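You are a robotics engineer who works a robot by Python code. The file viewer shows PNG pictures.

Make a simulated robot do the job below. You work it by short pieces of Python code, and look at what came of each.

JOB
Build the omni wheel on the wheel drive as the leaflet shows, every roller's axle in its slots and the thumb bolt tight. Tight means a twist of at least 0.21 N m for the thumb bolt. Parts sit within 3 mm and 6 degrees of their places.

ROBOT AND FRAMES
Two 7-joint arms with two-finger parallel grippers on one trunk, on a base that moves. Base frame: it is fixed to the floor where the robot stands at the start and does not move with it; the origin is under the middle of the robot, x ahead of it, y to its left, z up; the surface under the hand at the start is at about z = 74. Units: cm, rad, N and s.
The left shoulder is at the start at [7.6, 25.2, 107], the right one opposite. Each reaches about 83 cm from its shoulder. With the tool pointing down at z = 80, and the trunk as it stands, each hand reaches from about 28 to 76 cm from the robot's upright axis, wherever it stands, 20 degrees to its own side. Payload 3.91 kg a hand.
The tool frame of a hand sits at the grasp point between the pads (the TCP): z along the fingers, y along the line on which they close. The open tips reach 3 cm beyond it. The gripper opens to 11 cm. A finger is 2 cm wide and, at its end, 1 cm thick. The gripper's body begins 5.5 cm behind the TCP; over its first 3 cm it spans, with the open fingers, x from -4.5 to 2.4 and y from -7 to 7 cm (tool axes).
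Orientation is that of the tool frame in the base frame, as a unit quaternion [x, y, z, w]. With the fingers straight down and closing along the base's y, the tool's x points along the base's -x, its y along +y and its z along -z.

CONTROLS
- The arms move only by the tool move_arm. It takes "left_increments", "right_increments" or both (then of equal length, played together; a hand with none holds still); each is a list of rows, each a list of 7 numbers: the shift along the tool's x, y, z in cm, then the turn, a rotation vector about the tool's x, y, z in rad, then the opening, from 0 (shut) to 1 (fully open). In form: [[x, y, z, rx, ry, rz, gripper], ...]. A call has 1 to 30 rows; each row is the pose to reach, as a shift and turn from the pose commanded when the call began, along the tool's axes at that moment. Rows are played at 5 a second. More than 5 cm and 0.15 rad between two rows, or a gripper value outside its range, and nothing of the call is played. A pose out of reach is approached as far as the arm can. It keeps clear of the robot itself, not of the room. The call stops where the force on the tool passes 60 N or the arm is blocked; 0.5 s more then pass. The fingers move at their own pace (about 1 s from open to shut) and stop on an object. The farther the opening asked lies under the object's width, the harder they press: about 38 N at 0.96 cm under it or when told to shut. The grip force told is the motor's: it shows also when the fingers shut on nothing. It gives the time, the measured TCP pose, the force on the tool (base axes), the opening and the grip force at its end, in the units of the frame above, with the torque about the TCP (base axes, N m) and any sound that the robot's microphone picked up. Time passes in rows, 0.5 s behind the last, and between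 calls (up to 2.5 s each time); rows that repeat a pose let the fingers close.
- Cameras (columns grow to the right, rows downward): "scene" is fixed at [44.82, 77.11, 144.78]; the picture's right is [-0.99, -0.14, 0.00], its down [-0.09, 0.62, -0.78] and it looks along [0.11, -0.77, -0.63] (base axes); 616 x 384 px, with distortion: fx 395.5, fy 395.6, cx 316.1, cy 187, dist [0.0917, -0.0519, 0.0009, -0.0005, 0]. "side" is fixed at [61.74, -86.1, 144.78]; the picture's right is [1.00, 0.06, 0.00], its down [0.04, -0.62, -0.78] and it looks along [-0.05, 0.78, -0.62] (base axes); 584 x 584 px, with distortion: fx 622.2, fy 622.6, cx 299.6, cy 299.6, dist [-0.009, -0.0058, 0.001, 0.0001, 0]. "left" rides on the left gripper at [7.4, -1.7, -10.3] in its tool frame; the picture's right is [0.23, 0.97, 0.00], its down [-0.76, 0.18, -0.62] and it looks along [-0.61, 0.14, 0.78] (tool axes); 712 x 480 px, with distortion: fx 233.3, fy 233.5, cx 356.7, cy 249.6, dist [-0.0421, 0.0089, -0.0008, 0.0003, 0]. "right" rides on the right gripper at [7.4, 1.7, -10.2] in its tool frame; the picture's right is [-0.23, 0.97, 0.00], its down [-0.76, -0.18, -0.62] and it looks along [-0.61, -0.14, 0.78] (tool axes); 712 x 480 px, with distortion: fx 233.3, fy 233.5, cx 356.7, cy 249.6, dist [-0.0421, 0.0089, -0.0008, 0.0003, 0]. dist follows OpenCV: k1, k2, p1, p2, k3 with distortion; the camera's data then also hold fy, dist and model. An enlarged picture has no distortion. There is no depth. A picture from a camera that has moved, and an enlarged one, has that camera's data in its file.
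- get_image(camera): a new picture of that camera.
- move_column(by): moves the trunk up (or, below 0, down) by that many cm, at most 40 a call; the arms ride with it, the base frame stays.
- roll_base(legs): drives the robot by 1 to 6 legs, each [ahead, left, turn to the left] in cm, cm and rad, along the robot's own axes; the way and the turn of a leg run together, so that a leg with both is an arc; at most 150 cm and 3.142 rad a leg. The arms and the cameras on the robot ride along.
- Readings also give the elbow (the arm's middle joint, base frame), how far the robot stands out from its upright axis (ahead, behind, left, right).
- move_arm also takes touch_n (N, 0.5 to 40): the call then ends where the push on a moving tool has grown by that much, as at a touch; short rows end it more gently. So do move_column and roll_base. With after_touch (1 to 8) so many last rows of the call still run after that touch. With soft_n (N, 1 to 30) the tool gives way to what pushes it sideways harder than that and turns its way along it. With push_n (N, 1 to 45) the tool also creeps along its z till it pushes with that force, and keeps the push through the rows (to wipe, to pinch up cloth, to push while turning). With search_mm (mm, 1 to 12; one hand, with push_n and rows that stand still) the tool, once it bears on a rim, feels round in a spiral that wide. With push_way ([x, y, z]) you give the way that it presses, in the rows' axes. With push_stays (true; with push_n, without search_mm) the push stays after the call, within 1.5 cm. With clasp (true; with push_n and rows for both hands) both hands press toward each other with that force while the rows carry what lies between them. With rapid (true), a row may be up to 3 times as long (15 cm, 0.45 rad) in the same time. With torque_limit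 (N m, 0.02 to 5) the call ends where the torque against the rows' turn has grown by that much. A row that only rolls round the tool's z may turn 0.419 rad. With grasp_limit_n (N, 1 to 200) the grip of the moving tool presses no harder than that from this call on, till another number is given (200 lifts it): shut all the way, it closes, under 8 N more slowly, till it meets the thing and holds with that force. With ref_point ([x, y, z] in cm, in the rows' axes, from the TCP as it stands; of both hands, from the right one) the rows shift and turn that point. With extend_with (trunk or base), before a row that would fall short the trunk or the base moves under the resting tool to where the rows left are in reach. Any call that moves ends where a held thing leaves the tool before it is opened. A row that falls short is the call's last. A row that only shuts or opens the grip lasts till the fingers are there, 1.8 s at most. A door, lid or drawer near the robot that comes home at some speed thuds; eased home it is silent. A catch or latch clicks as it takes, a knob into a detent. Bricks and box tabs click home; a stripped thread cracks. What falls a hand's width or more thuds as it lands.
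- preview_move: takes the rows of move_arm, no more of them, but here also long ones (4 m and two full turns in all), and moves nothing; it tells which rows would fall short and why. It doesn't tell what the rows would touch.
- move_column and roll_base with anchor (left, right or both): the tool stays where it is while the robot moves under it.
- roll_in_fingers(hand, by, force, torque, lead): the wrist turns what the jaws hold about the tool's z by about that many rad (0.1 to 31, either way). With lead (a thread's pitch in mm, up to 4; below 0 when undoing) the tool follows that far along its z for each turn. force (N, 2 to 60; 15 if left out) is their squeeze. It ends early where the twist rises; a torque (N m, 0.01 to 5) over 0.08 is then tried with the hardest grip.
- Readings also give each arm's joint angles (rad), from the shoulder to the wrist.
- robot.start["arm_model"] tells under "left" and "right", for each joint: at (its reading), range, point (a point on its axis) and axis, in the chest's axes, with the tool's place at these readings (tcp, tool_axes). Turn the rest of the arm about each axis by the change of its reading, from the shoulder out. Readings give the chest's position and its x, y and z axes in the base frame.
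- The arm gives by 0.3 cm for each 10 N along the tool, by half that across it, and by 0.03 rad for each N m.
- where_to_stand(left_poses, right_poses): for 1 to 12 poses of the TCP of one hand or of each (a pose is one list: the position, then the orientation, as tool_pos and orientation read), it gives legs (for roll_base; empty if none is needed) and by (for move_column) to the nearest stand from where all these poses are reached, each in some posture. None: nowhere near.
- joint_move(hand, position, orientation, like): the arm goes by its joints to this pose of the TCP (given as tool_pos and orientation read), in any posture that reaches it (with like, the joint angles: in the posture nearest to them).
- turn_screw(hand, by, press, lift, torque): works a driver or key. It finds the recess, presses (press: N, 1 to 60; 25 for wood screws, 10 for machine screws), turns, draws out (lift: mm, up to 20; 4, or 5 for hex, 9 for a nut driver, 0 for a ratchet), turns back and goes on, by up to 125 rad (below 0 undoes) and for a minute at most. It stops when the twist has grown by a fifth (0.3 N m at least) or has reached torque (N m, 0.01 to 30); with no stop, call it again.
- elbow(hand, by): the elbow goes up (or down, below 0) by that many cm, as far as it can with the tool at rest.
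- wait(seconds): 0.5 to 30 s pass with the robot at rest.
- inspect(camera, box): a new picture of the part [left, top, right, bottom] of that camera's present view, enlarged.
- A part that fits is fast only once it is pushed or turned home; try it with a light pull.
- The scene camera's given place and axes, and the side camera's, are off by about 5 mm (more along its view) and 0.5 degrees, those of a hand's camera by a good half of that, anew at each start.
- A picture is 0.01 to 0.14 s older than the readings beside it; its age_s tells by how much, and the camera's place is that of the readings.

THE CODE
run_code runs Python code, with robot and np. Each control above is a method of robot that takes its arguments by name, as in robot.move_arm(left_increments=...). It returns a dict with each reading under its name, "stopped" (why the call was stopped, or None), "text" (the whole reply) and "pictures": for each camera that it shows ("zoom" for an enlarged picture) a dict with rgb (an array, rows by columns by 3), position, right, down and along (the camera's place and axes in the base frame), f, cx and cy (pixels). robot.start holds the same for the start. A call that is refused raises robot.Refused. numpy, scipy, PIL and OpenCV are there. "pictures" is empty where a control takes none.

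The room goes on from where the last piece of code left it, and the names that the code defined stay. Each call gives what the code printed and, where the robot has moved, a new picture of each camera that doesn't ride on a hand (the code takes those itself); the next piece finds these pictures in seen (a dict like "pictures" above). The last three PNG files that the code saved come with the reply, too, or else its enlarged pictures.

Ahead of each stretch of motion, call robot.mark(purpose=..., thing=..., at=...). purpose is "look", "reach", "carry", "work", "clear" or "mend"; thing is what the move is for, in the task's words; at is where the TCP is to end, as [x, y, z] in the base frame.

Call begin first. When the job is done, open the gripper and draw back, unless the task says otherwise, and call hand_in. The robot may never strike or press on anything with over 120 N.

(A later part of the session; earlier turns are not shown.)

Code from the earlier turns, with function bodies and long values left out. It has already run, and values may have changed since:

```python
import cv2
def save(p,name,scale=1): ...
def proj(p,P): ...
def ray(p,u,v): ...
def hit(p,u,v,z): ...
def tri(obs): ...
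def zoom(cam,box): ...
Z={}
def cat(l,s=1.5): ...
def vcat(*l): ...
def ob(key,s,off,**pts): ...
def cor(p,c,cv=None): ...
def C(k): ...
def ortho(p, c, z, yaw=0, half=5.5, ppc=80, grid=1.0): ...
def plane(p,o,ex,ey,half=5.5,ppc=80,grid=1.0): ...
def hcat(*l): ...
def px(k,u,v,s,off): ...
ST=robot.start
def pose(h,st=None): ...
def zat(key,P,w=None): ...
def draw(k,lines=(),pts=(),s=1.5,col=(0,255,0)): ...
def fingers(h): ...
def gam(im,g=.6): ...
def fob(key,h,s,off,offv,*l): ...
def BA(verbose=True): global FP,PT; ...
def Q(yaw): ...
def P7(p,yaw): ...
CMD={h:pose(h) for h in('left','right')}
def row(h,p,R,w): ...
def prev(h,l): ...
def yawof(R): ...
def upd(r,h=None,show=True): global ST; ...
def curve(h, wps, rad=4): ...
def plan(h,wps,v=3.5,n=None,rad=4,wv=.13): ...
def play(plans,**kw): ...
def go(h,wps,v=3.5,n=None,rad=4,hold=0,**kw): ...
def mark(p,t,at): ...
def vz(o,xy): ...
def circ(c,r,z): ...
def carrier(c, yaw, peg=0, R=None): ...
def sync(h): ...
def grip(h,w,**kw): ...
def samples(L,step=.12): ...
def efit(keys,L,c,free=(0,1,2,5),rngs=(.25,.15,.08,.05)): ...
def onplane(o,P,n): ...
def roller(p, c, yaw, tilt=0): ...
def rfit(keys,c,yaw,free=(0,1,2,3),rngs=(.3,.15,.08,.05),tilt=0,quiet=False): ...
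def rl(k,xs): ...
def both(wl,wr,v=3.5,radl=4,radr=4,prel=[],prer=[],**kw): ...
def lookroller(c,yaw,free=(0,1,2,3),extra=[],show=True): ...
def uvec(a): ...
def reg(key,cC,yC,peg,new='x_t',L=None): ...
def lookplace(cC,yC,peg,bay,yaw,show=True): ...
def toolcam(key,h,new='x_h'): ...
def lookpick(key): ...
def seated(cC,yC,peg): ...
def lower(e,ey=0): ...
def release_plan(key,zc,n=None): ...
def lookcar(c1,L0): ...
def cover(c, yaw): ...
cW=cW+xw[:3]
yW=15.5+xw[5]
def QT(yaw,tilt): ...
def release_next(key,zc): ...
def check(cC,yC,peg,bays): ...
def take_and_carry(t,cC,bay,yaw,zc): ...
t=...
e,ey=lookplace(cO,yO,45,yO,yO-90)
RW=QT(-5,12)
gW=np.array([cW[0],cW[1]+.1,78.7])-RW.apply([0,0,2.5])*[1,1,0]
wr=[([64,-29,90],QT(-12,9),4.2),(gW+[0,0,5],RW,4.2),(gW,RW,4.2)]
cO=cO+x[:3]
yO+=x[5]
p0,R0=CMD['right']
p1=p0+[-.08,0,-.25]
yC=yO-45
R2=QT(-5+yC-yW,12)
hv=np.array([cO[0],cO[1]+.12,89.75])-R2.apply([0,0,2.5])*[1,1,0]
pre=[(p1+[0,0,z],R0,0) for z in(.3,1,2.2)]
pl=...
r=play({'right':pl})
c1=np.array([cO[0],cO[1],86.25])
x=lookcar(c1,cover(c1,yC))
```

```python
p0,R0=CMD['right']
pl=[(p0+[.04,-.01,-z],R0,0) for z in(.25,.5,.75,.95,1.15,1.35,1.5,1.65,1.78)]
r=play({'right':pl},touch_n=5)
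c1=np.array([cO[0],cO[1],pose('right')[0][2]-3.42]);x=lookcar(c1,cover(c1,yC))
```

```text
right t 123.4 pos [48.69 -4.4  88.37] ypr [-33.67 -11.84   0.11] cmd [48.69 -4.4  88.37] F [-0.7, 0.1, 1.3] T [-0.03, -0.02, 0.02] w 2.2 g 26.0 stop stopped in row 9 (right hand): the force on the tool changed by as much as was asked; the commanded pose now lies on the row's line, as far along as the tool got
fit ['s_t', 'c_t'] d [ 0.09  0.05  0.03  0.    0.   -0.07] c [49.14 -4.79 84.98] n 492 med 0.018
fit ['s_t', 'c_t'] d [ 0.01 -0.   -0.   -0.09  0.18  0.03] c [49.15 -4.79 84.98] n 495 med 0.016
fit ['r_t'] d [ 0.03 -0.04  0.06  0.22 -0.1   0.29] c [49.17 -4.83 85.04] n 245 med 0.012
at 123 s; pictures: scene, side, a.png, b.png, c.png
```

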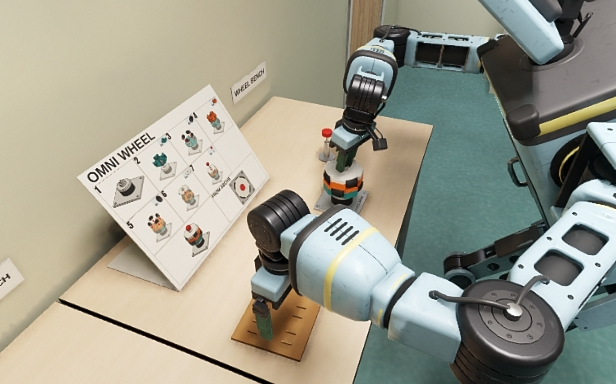

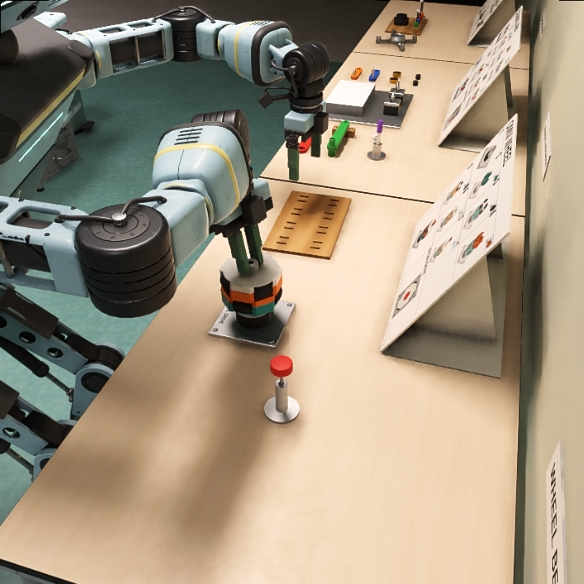

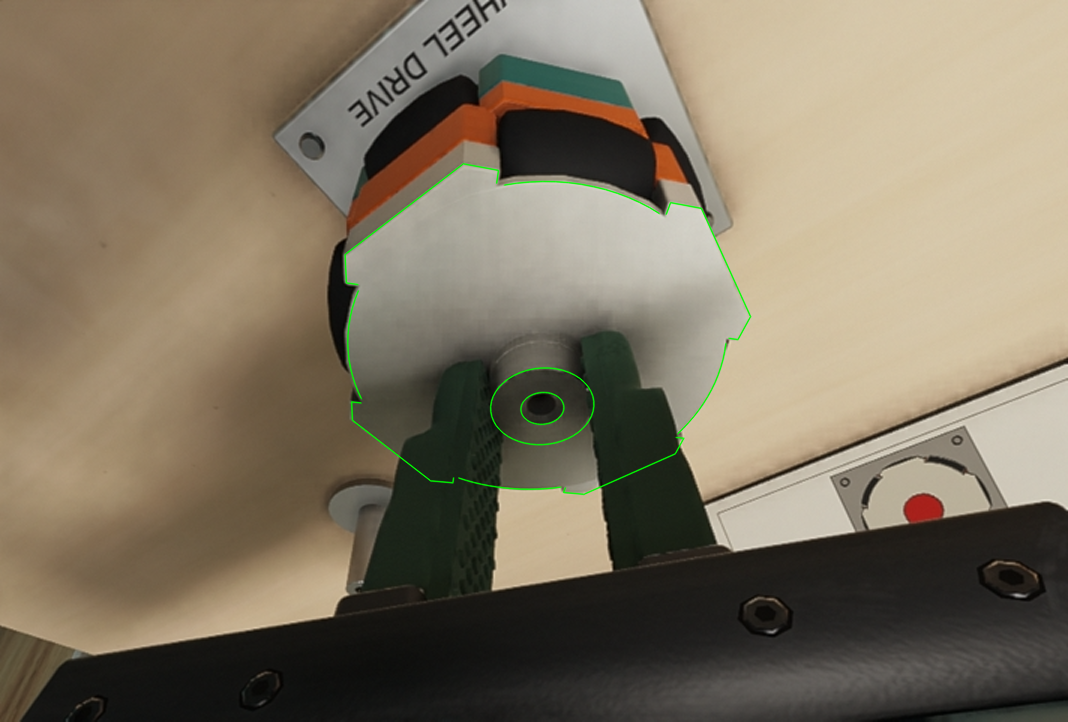

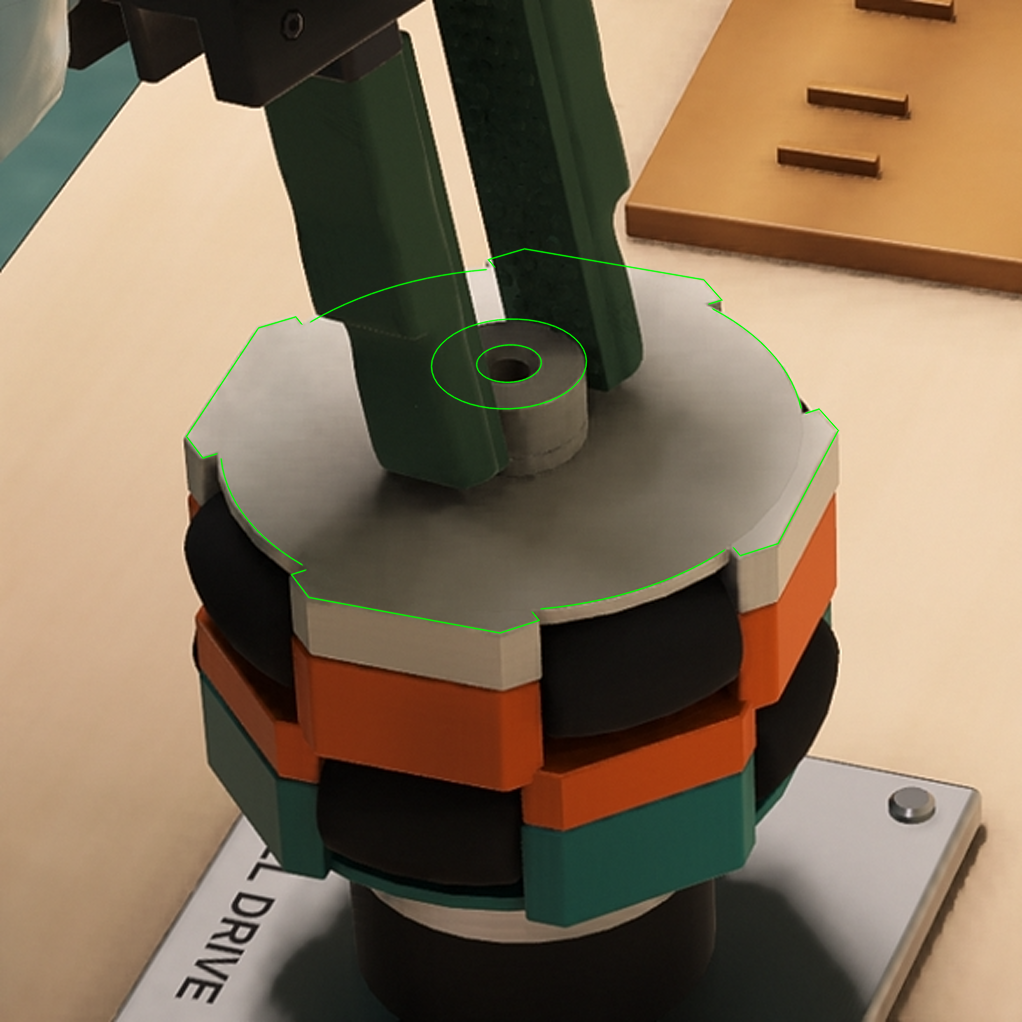

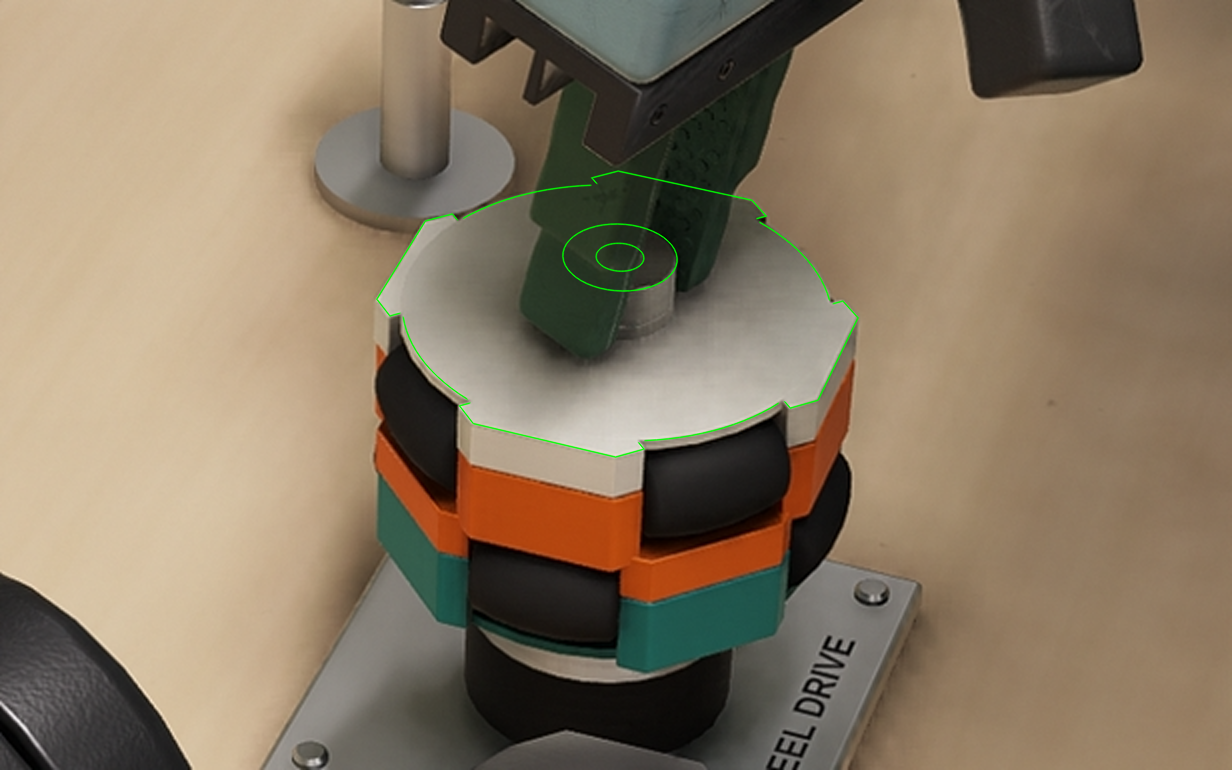

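```python
cC=np.array([49.14,-4.79,84.98]);BO=PT['BO']
zat('s_b',BO-[0,0,4]);zat('c_b',BO-[0,0,4])
ht=tri([px('s_bo',427,394,1.5,0),px('c_te',335,332,1.5,0),px('r_bo',534.5,280,1.25,0)]);print('holder top',ht)
hb=tri([px('s_bo',431,620,1.5,0),px('c_te',332.5,462,1.5,0),px('r_bo',558,155,1.25,0)]);print('holder base',hb)
L=[circ(BO,1.58,BO[2]-.1),circ(BO,1.58,BO[2]-1.35),circ(ht[0],.92,ht[0][2]),circ(ht[0],.43,ht[0][2]),np.array([BO,BO-[0,0,9]])]
save(hcat(draw('s_b',L,s=1.5),cv2.resize(draw('c_b',L,s=2.275)[:,260:1140],(880,876))),'a.png');save(draw('r_bo',L,s=2),'b.png')
print(ST['right_joint angles'],[l for l in r['text'].split('\n') if 'allow' in l])
```

```text
holder top (array([ 55.67, -24.87,  79.64]), [0.01689726571779959, 0.027981060295863253, 0.02901719980086289])
holder base (array([ 55.66, -24.88,  74.32]), [0.0043752455734280505, 0.012577954622606349, 0.011112657103796782])
[2.114, 0.319, -1.543, 1.815, -1.763, 1.695, -1.072] ["right joints allow a turn about the tool's z of: [4.189, -1.92]"]
at 123 s; pictures: a.png, b.png
```

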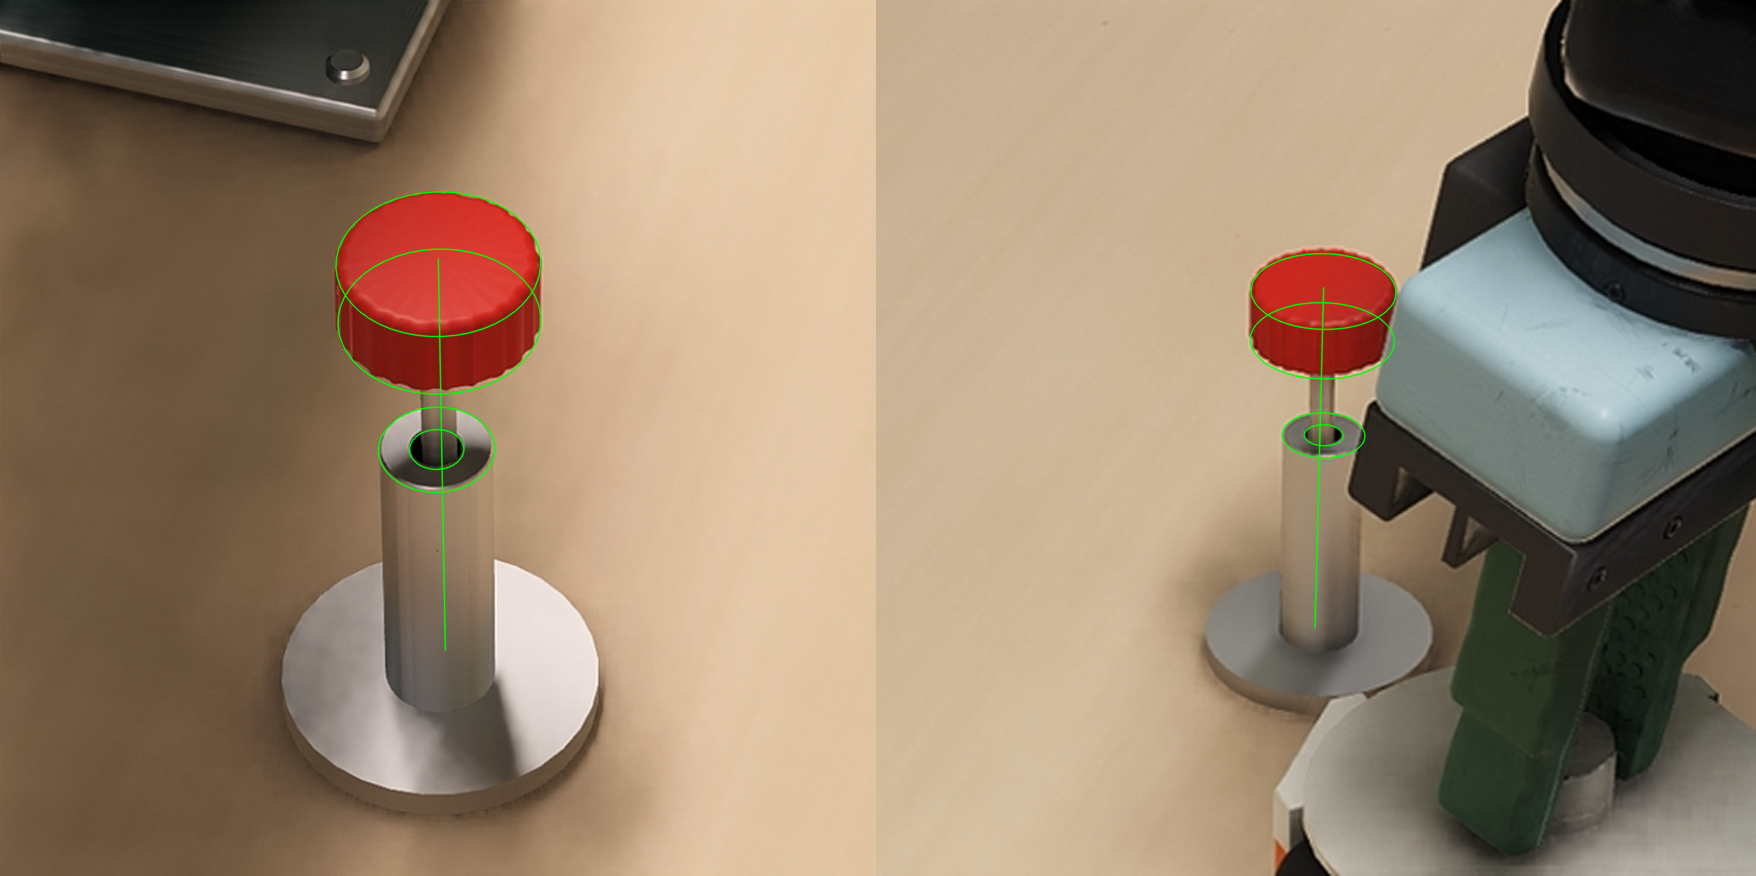

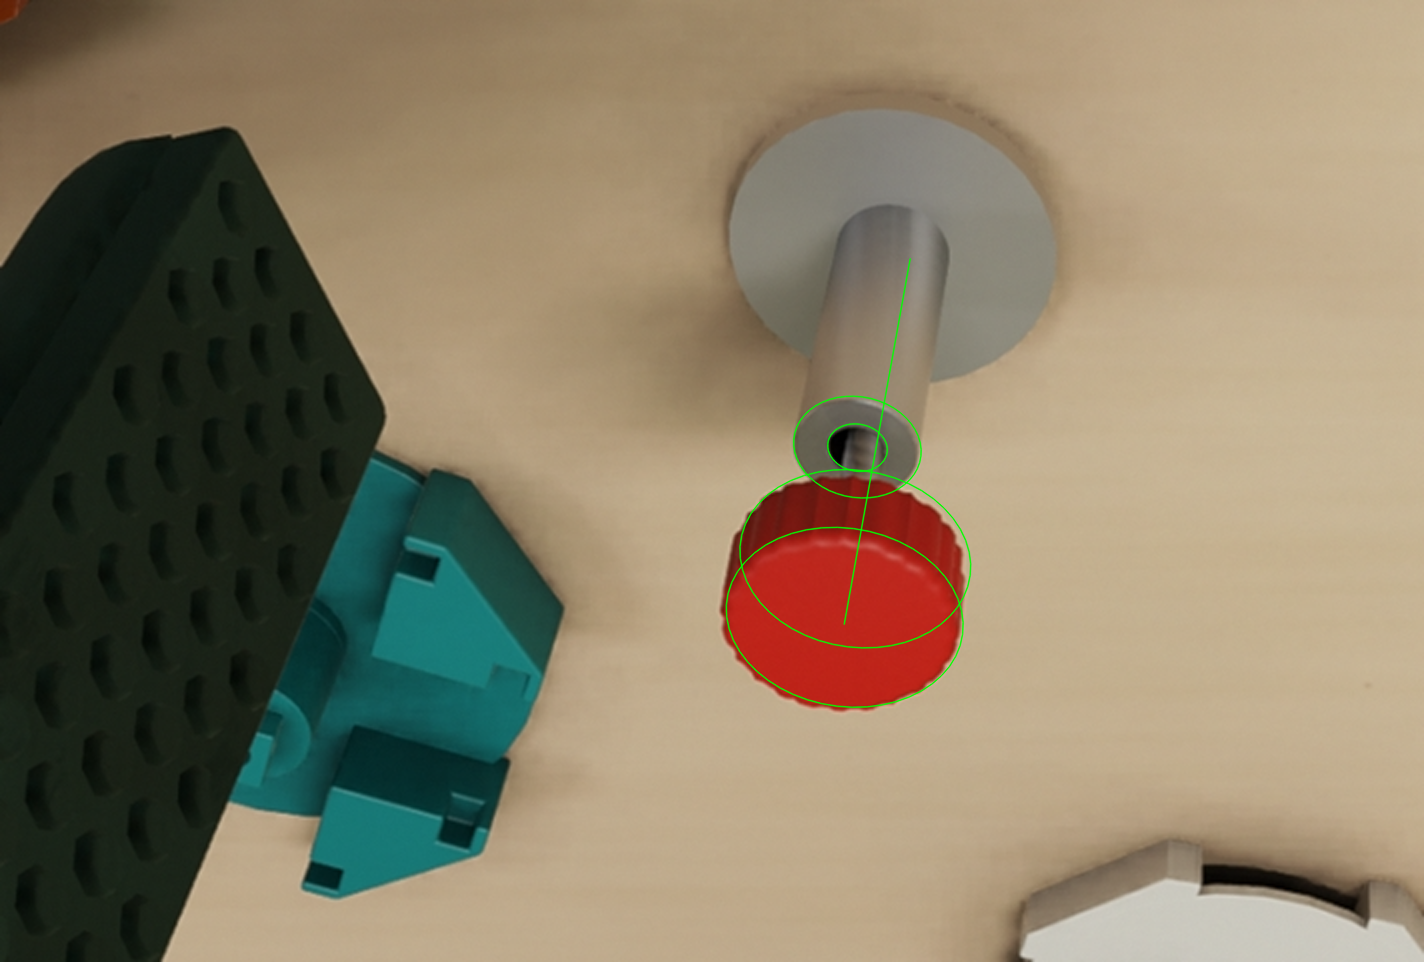

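```python
p0,R0=CMD['right'];mark('clear','white cover',p0);grip('right',4.8)
gB=np.array([55.67,-24.87+.08,85.15]);mark('reach','thumb bolt',gB)
r=go('right',[(p0+[0,0,4],R0,4.8),(gB+[0,0,6],-18,4.8),(gB,-18,4.8)],v=3,rad=3)
zat('c_t',cC+[0,0,-2]);zat('s_t',cC+[0,0,-2]);x,L=efit(['c_t'],cover(cC,yC),cC,free=(0,1,5))
zat('r_o',BO,260);toolcam('r_o','right');Lb=[circ(BO,1.56,BO[2]-.07)]
xh,L=efit(['x_h'],Lb,BO,free=(0,1));p,R=pose('right');print('in tool',R.inv().apply(BO+xh[:3]-p))
save(draw('x_h',L+fingers('right'),s=1.5),'a.png')
zat('s_b',BO-[0,0,2]);zat('c_b',BO-[0,0,2]);save(hcat(draw('s_b',fingers('right'),s=1.5),cv2.resize(draw('c_b',fingers('right'),s=2.275)[:,260:1140],(880,876))),'b.png')
```

```text
right t 123.9 pos [48.69 -4.4  88.37] ypr [-33.67 -11.84   0.11] cmd [48.69 -4.4  88.37] F [0.1, -0.1, -0.8] T [-0.03, 0.0, 0.0] w 4.8 g 0.1 stop None
right t 126.9 pos [ 55.65 -24.74  85.03] ypr [-18.06   0.11  -0.02] cmd [ 55.67 -24.79  85.15] F [0.4, 0.5, 0.6] T [-0.01, 0.03, 0.04] w 4.8 g 0.0 stop None
fit ['c_t'] d [-0.    0.02  0.    0.    0.   -0.19] c [49.14 -4.77 84.98] n 311 med 0.017
fit ['x_h'] d [-0.05  0.11  0.    0.    0.    0.  ] c [ 55.67 -24.49  83.61] n 73 med 0.017
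in tool [0.05 0.24 1.42]
at 127 s; pictures: scene, side, a.png, b.png
```

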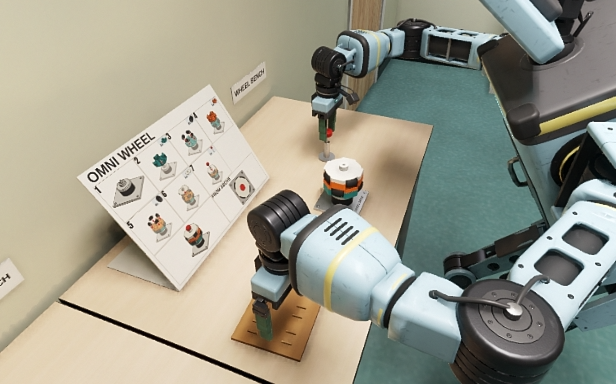

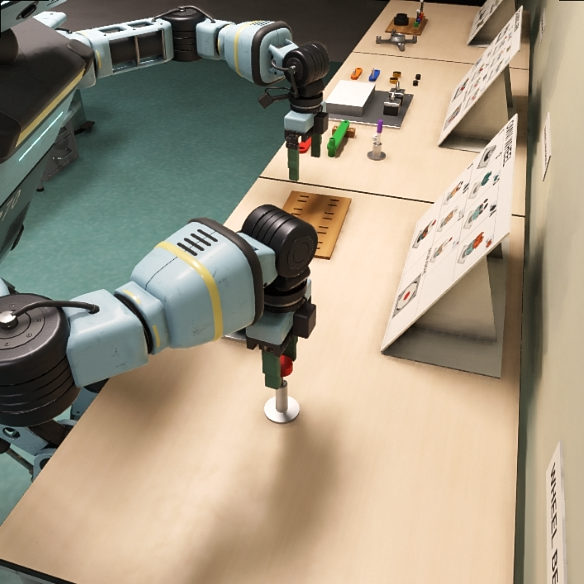

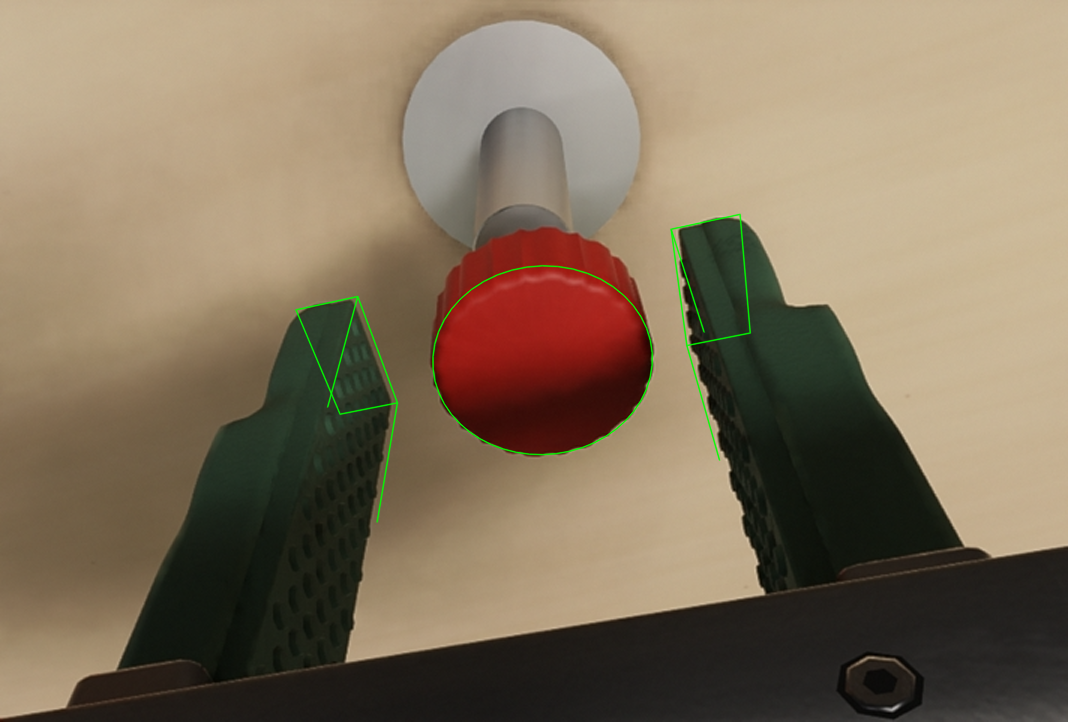

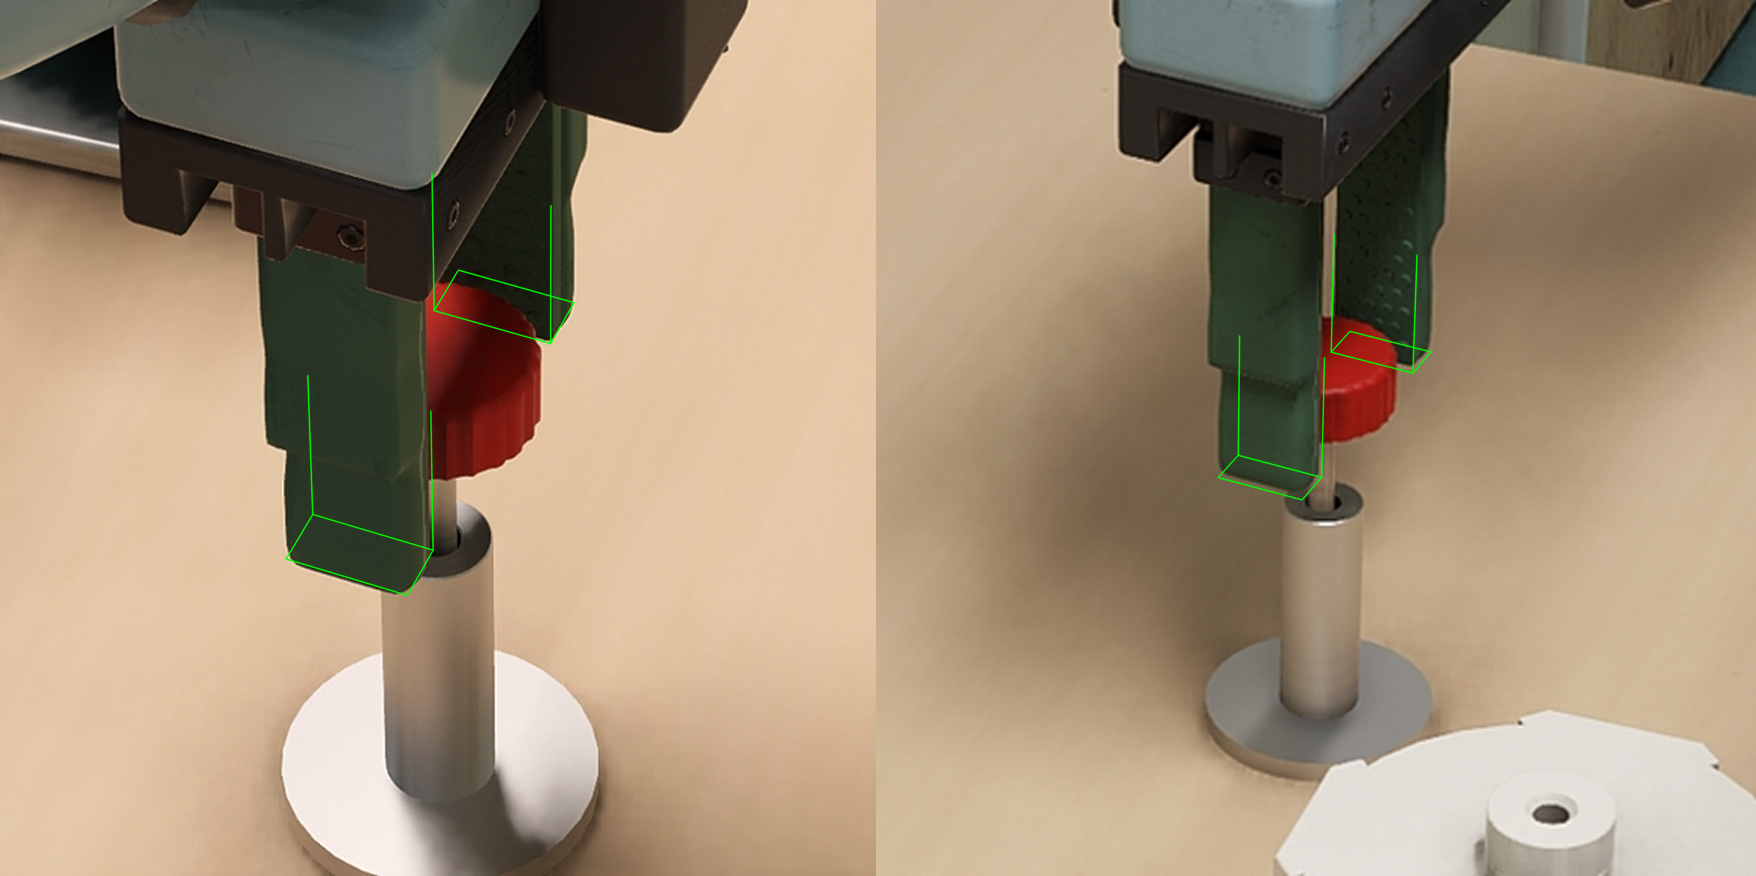

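```python
p0,R0=CMD['right'];hv=np.array([49.12,-4.8+.1,98.5])
tx=prev('right',[(p0+[0,0,12],R0),(hv+[0,0,1.5],-18),(hv-[0,0,9],-18)]);assert tx.startswith('every'),tx
grip('right',0,grasp_limit_n=25);assert 2.7<ST['right_gripper_width']<3.4
mark('carry','thumb bolt',[hv[0],hv[1],90])
pre=[(p0+[0,0,z],R0,0) for z in(.3,1,2,3.2,4.6,6.3)];CMD['right']=(pre[-1][0],R0)
X_=[(p0+[0,0,13],R0,0),(hv+[0,0,1.2],-18,0),(hv,-18,0)]
pl=pre+plan('right',X_,v=3,rad=5)[1:];CMD['right']=(p0,R0)
r=play({'right':pl})
def lookbolt(zt=None):
    p,R=pose('right');c=np.array([49.1,-4.8,(p[2]-2+86)/2])
    zat('s_b',c);zat('c_b',c);zat('r_o',p+[0,0,-6],200)
    L=[np.array([p,p+R.apply([0,0,10.8])]),circ(cC,.5,86.32)]
    save(draw('s_b',L,s=2),'a.png');save(draw('c_b',L,s=2.5),'b.png');save(draw('r_o',L,s=2),'c.png')
lookbolt()
```

```text
right t 128.1 pos [ 55.65 -24.73  85.03] ypr [-18.06   0.11  -0.02] cmd [ 55.67 -24.79  85.15] F [0.6, -0.3, 1.0] T [-0.01, 0.01, -0.02] w 3.05 g 21.8 stop None
right t 131.9 pos [49.06 -4.67 98.47] ypr [-18.06   0.13   0.1 ] cmd [49.12 -4.7  98.5 ] F [-0.3, 0.3, -0.5] T [0.0, 0.02, 0.01] w 3.05 g 22.6 stop None
at 132 s; pictures: scene, side, a.png, b.png, c.png
```

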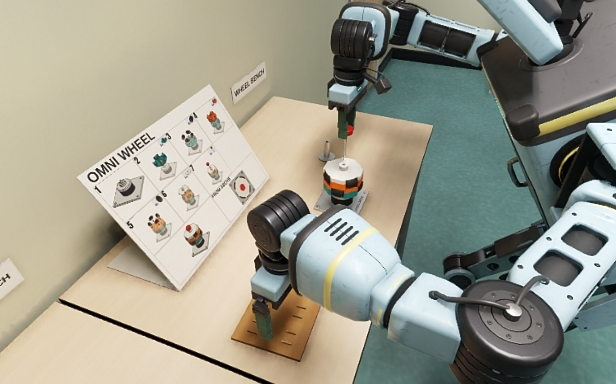

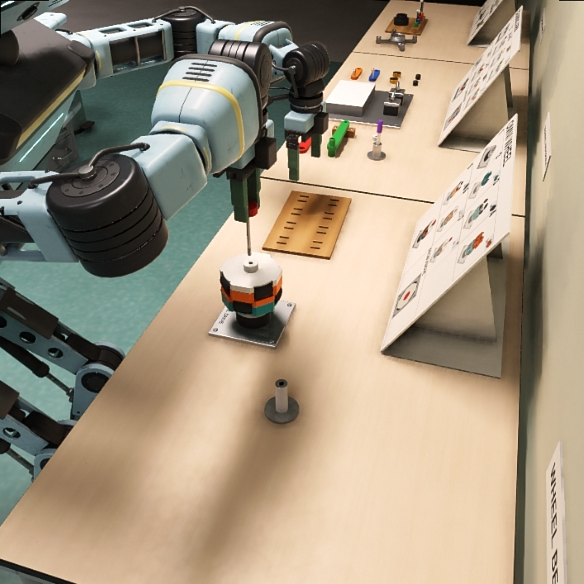

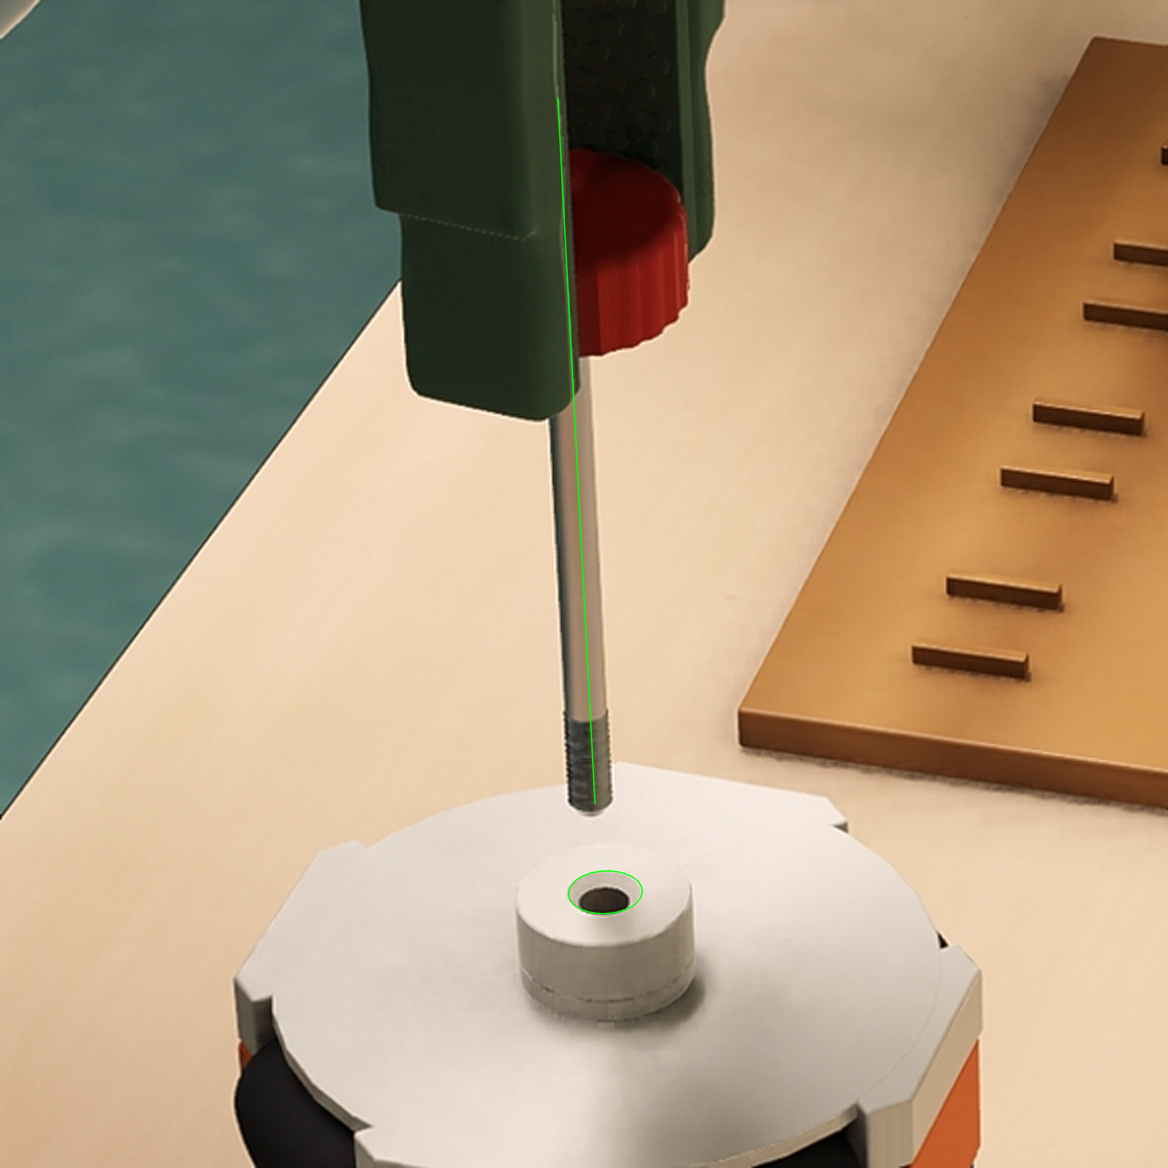

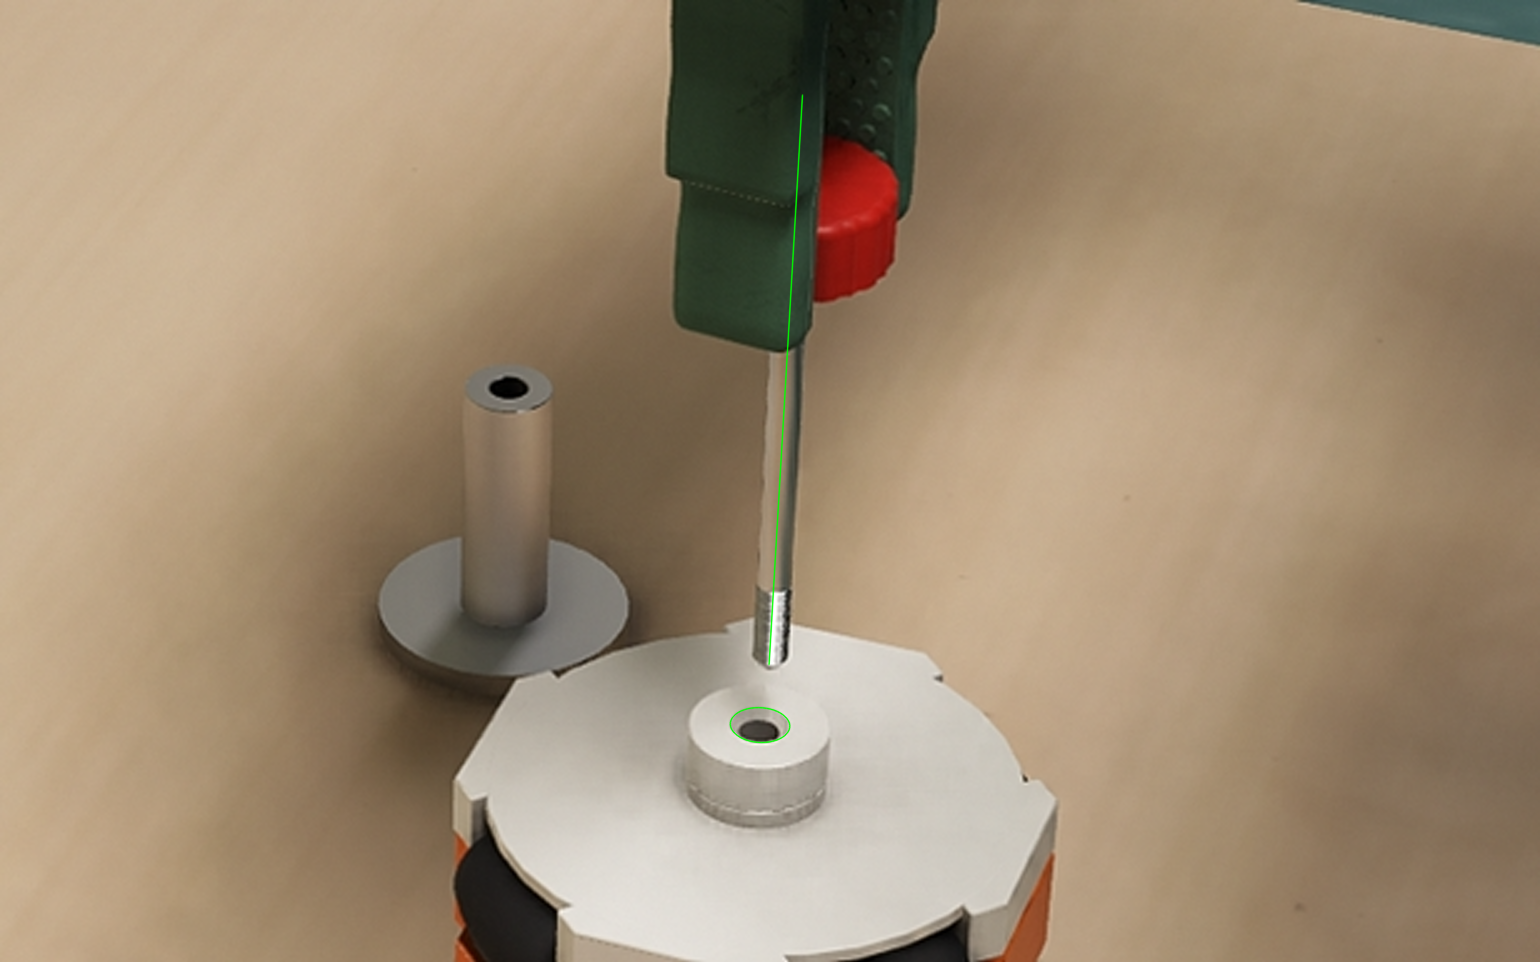

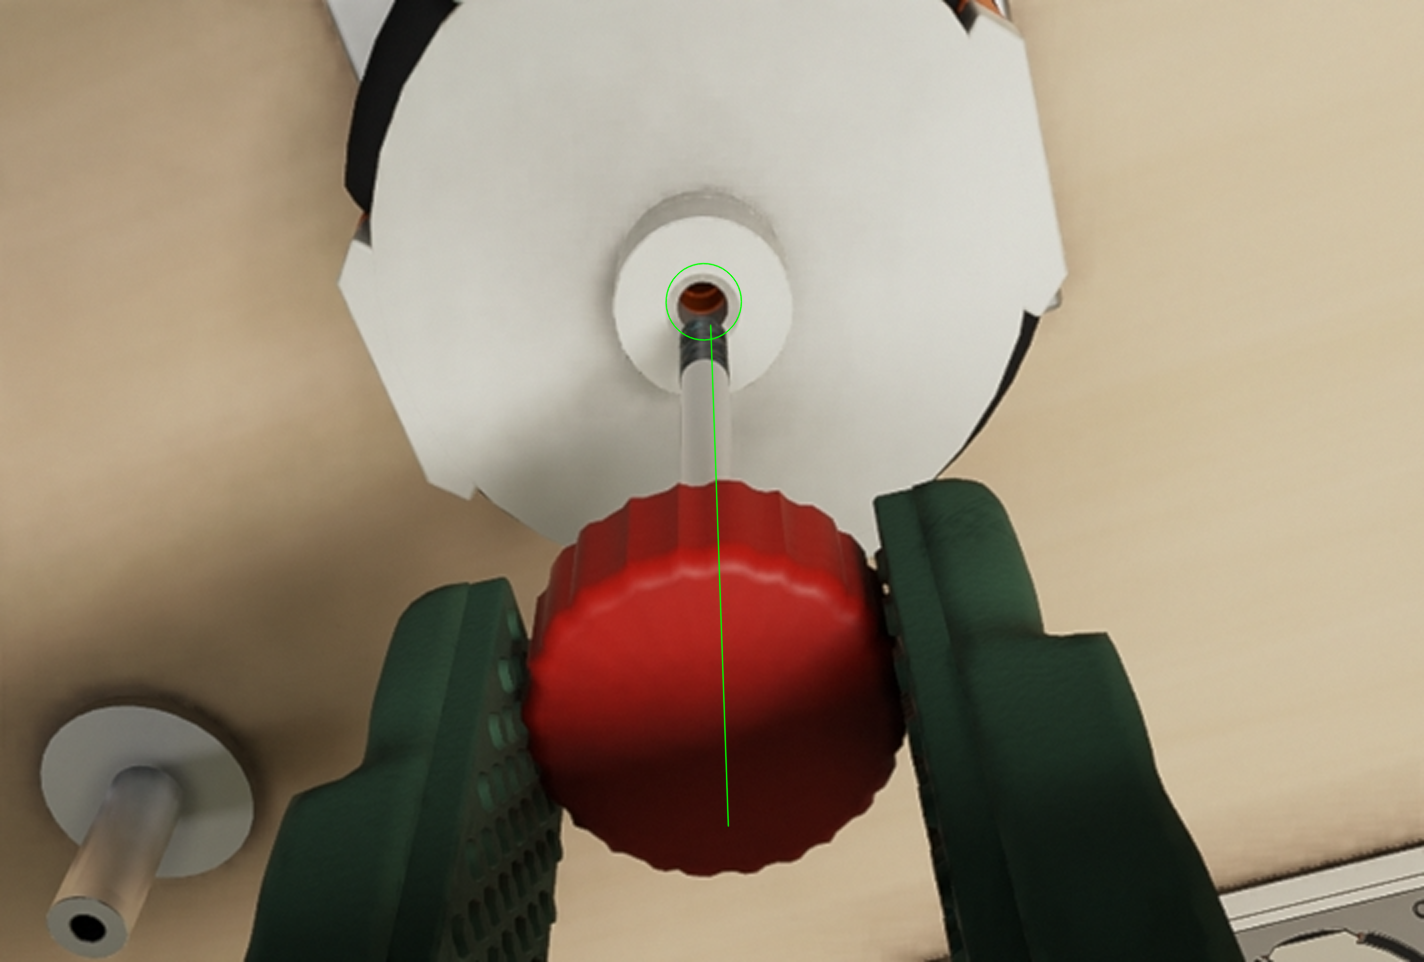

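```python
x,L=efit(['s_b','c_b'],cover(cC,yC),cC);cC2=cC+x[:3]
reg('r_o',cC2,yC,0,L=cover(cC2,yC+x[5]))
print('thread start',tri([px('s_b',586,712,2,0),px('c_b',774,586,2.5,0)]),tri([px('s_b',586,712,2,0),px('c_b',774,586,2.5,0),px('x_t',705,383,2,0)]))
tip=tri([px('s_b',591,806,2,0),px('c_b',770,663,2.5,0)]);print('tip',tip)
print('head',hit(*px('x_t',716,725,2,0),96.97))
print('hole',tri([px('s_b',604,892,2,0),px('c_b',759,725,2.5,0),px('x_t',704,309,2,0)]))
def xat(k,u,v,s,y): return onplane(px(k,u,v,s,0),np.array([0,y,0]),np.array([0,1,0]))
print(xat('s_b',571.5,425,2,-4.77),xat('s_b',585,700,2,-4.77),xat('c_b',786,360,2.5,-4.77),xat('c_b',774.5,580,2.5,-4.77))
save(hcat(gam(cv2.resize(Z['s_b']['rgb'][345:415,270:320],None,fx=12,fy=12,interpolation=cv2.INTER_CUBIC)),cv2.resize(Z['c_b']['rgb'][228:272,292:324],(600,840),interpolation=cv2.INTER_CUBIC)),'a.png')
print('px per cm',np.diff(proj(C('s_b'),[[49,-4.8,88],[49,-4.8,89]]),axis=0)*12)
```

```text
fit ['s_b', 'c_b'] d [-0.01 -0.01 -0.    0.    0.   -0.03] c [49.13 -4.8  84.98] n 592 med 0.017
fit ['r_o'] d [ 0.1  -0.05  0.01  0.    0.    0.2 ] c [49.23 -4.86 84.99] n 238 med 0.013
thread start (array([49.02, -4.71, 89.2 ]), [0.015592083968023801, 0.015592083968008649]) (array([49.03, -4.74, 89.21]), [0.024852666989512433, 0.01977490341246501, 0.023946625252148458])
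tip (array([49.01, -4.69, 87.66]), [0.012066431221719486, 0.012066431221707287])
head [48.98 -4.7  96.97]
hole (array([49.13, -4.78, 86.31]), [0.010530796998717838, 0.012448716484539305, 0.0024383308924168646])
[49.02 -4.77 93.71] [49.   -4.77 89.43] [49.06 -4.77 93.55] [49.03 -4.77 89.28]
px per cm [[ -20.31 -370.54]]
at 132 s; pictures: a.png
```

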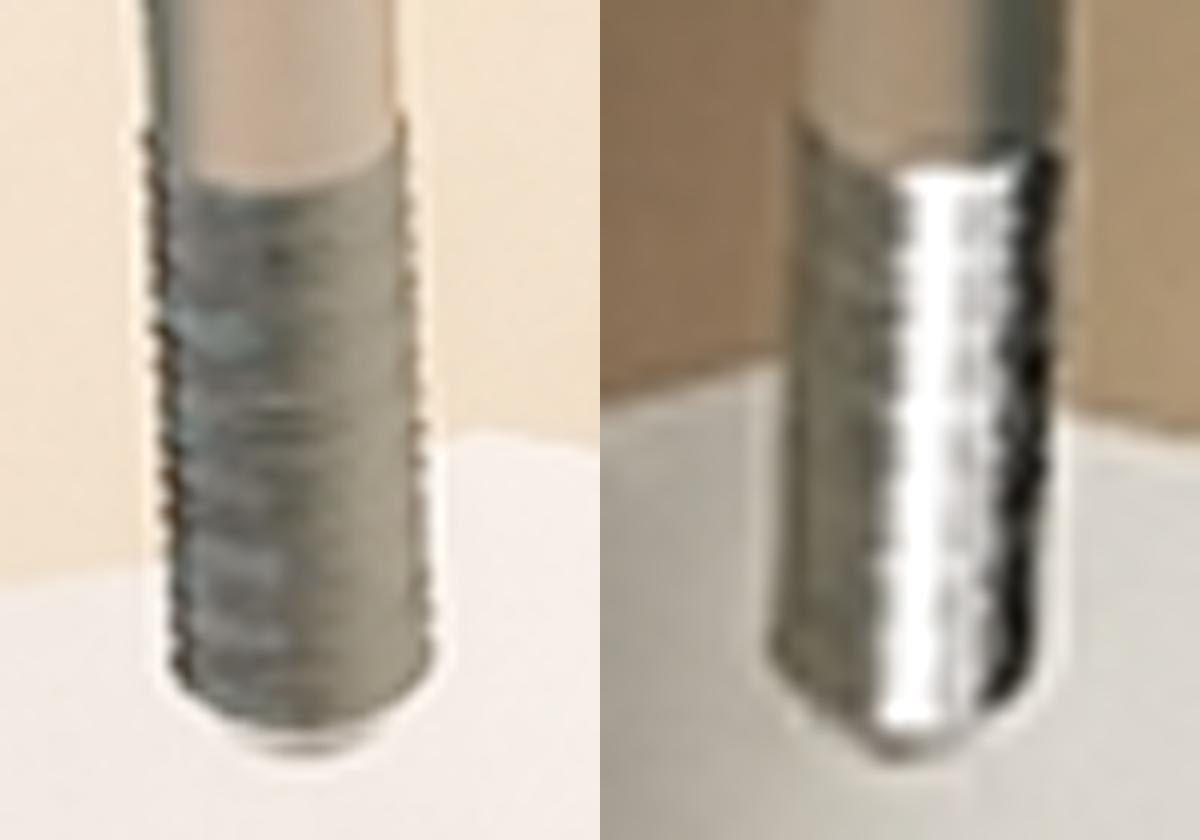

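```python
p0,R0=CMD['right']
zs=[.3,.7,1.1,1.5,1.9,2.35,2.8,3.3,3.8,4.3,4.8,5.25,5.7,6.2,6.7,7.15,7.55,7.9,8.2,8.45,8.7,8.9,9.1,9.3,9.45]
r=play({'right':[(p0+[.09,-.08,-z],R0,0) for z in zs]},touch_n=4)
def bolt(z,c=(49.1,-4.81)): return [circ(c,1.56,z-.08),circ(c,1.56,z-1.28)]
def lookhead():
    p,R=pose('right');c=np.array([49.1,-4.8,86]);zat('s_b',c);zat('c_b',c);zat('r_o',p+[0,0,-2],260)
    save(hcat(draw('s_b',[],s=1.5),draw('s_b',bolt(p[2]-1.5),s=1.5)),'a.png');save(draw('c_b',bolt(p[2]-1.5),s=2.2),'b.png');save(draw('r_o',[],s=1.5),'c.png')
    efit(['s_b','c_b'],cover(cC,yC)[:-2],cC,free=range(6))
lookhead();print(r['text'])
```

```text
right t 136.9 pos [49.17 -4.69 89.96] ypr [-18.06  -0.32   0.17] cmd [49.17 -4.69 89.96] F [-0.4, 1.5, 0.4] T [-0.02, -0.01, 0.01] w 3.05 g 22.3 stop stopped in row 22 (right hand): the force on the tool changed by as much as was asked; the commanded pose now lies on the row's line, as far along as the tool got
fit ['s_b', 'c_b'] d [ 0.03 -0.03 -0.01 -0.29 -0.23 -0.13] c [49.17 -4.82 84.98] n 400 med 0.012
time_s: 136.9
left_tool_pos: [55.95, 35.93, 85.97]
left_orientation: [0.175, 0.985, 0.001, 0.002]
left_contact_force: [-0.3, 0.4, 0.0]
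left_torque: [0.02, 0.05, 0.04]
left_gripper_width: 10.82
left_grasp_force: 0.1
left_joint angles: [2.084, 0.97, -1.552, 1.576, -1.6, 1.55, -2.887]
left_elbow: [28.96, 50.88, 105.72]
right_tool_pos: [49.17, -4.69, 89.96]
right_orientation: [0.157, 0.988, 0.001, 0.003]
right_contact_force: [-0.4, 1.5, 0.4]
right_torque: [-0.02, -0.01, 0.01]
right_gripper_width: 3.05
right_grasp_force: 22.3
right_joint angles: [2.171, 0.363, -1.55, 1.726, -1.532, 1.597, -1.463]
right_elbow: [39.71, -34.35, 108.07]
right joints allow a turn about the tool's z of: [4.887, -1.396]
trunk travel left (down, up): [-32.8, 18.6]
robot x, y, heading: [0.33, -0.1, 0.005]
stands out: [61.0, 31.1, 57.7, 40.0]
chest position: [5.92, -0.07, 107.65]
chest axes: [[0.8473, 0.0, -0.531], [0.0, 1.0, 0.0], [0.531, 0.0, 0.8473]]
stopped in row 22 (right hand): the force on the tool changed by as much as was asked; the commanded pose now lies on the row's line, as far along as the tool got
at 137 s; pictures: scene, side, a.png, b.png, c.png
```

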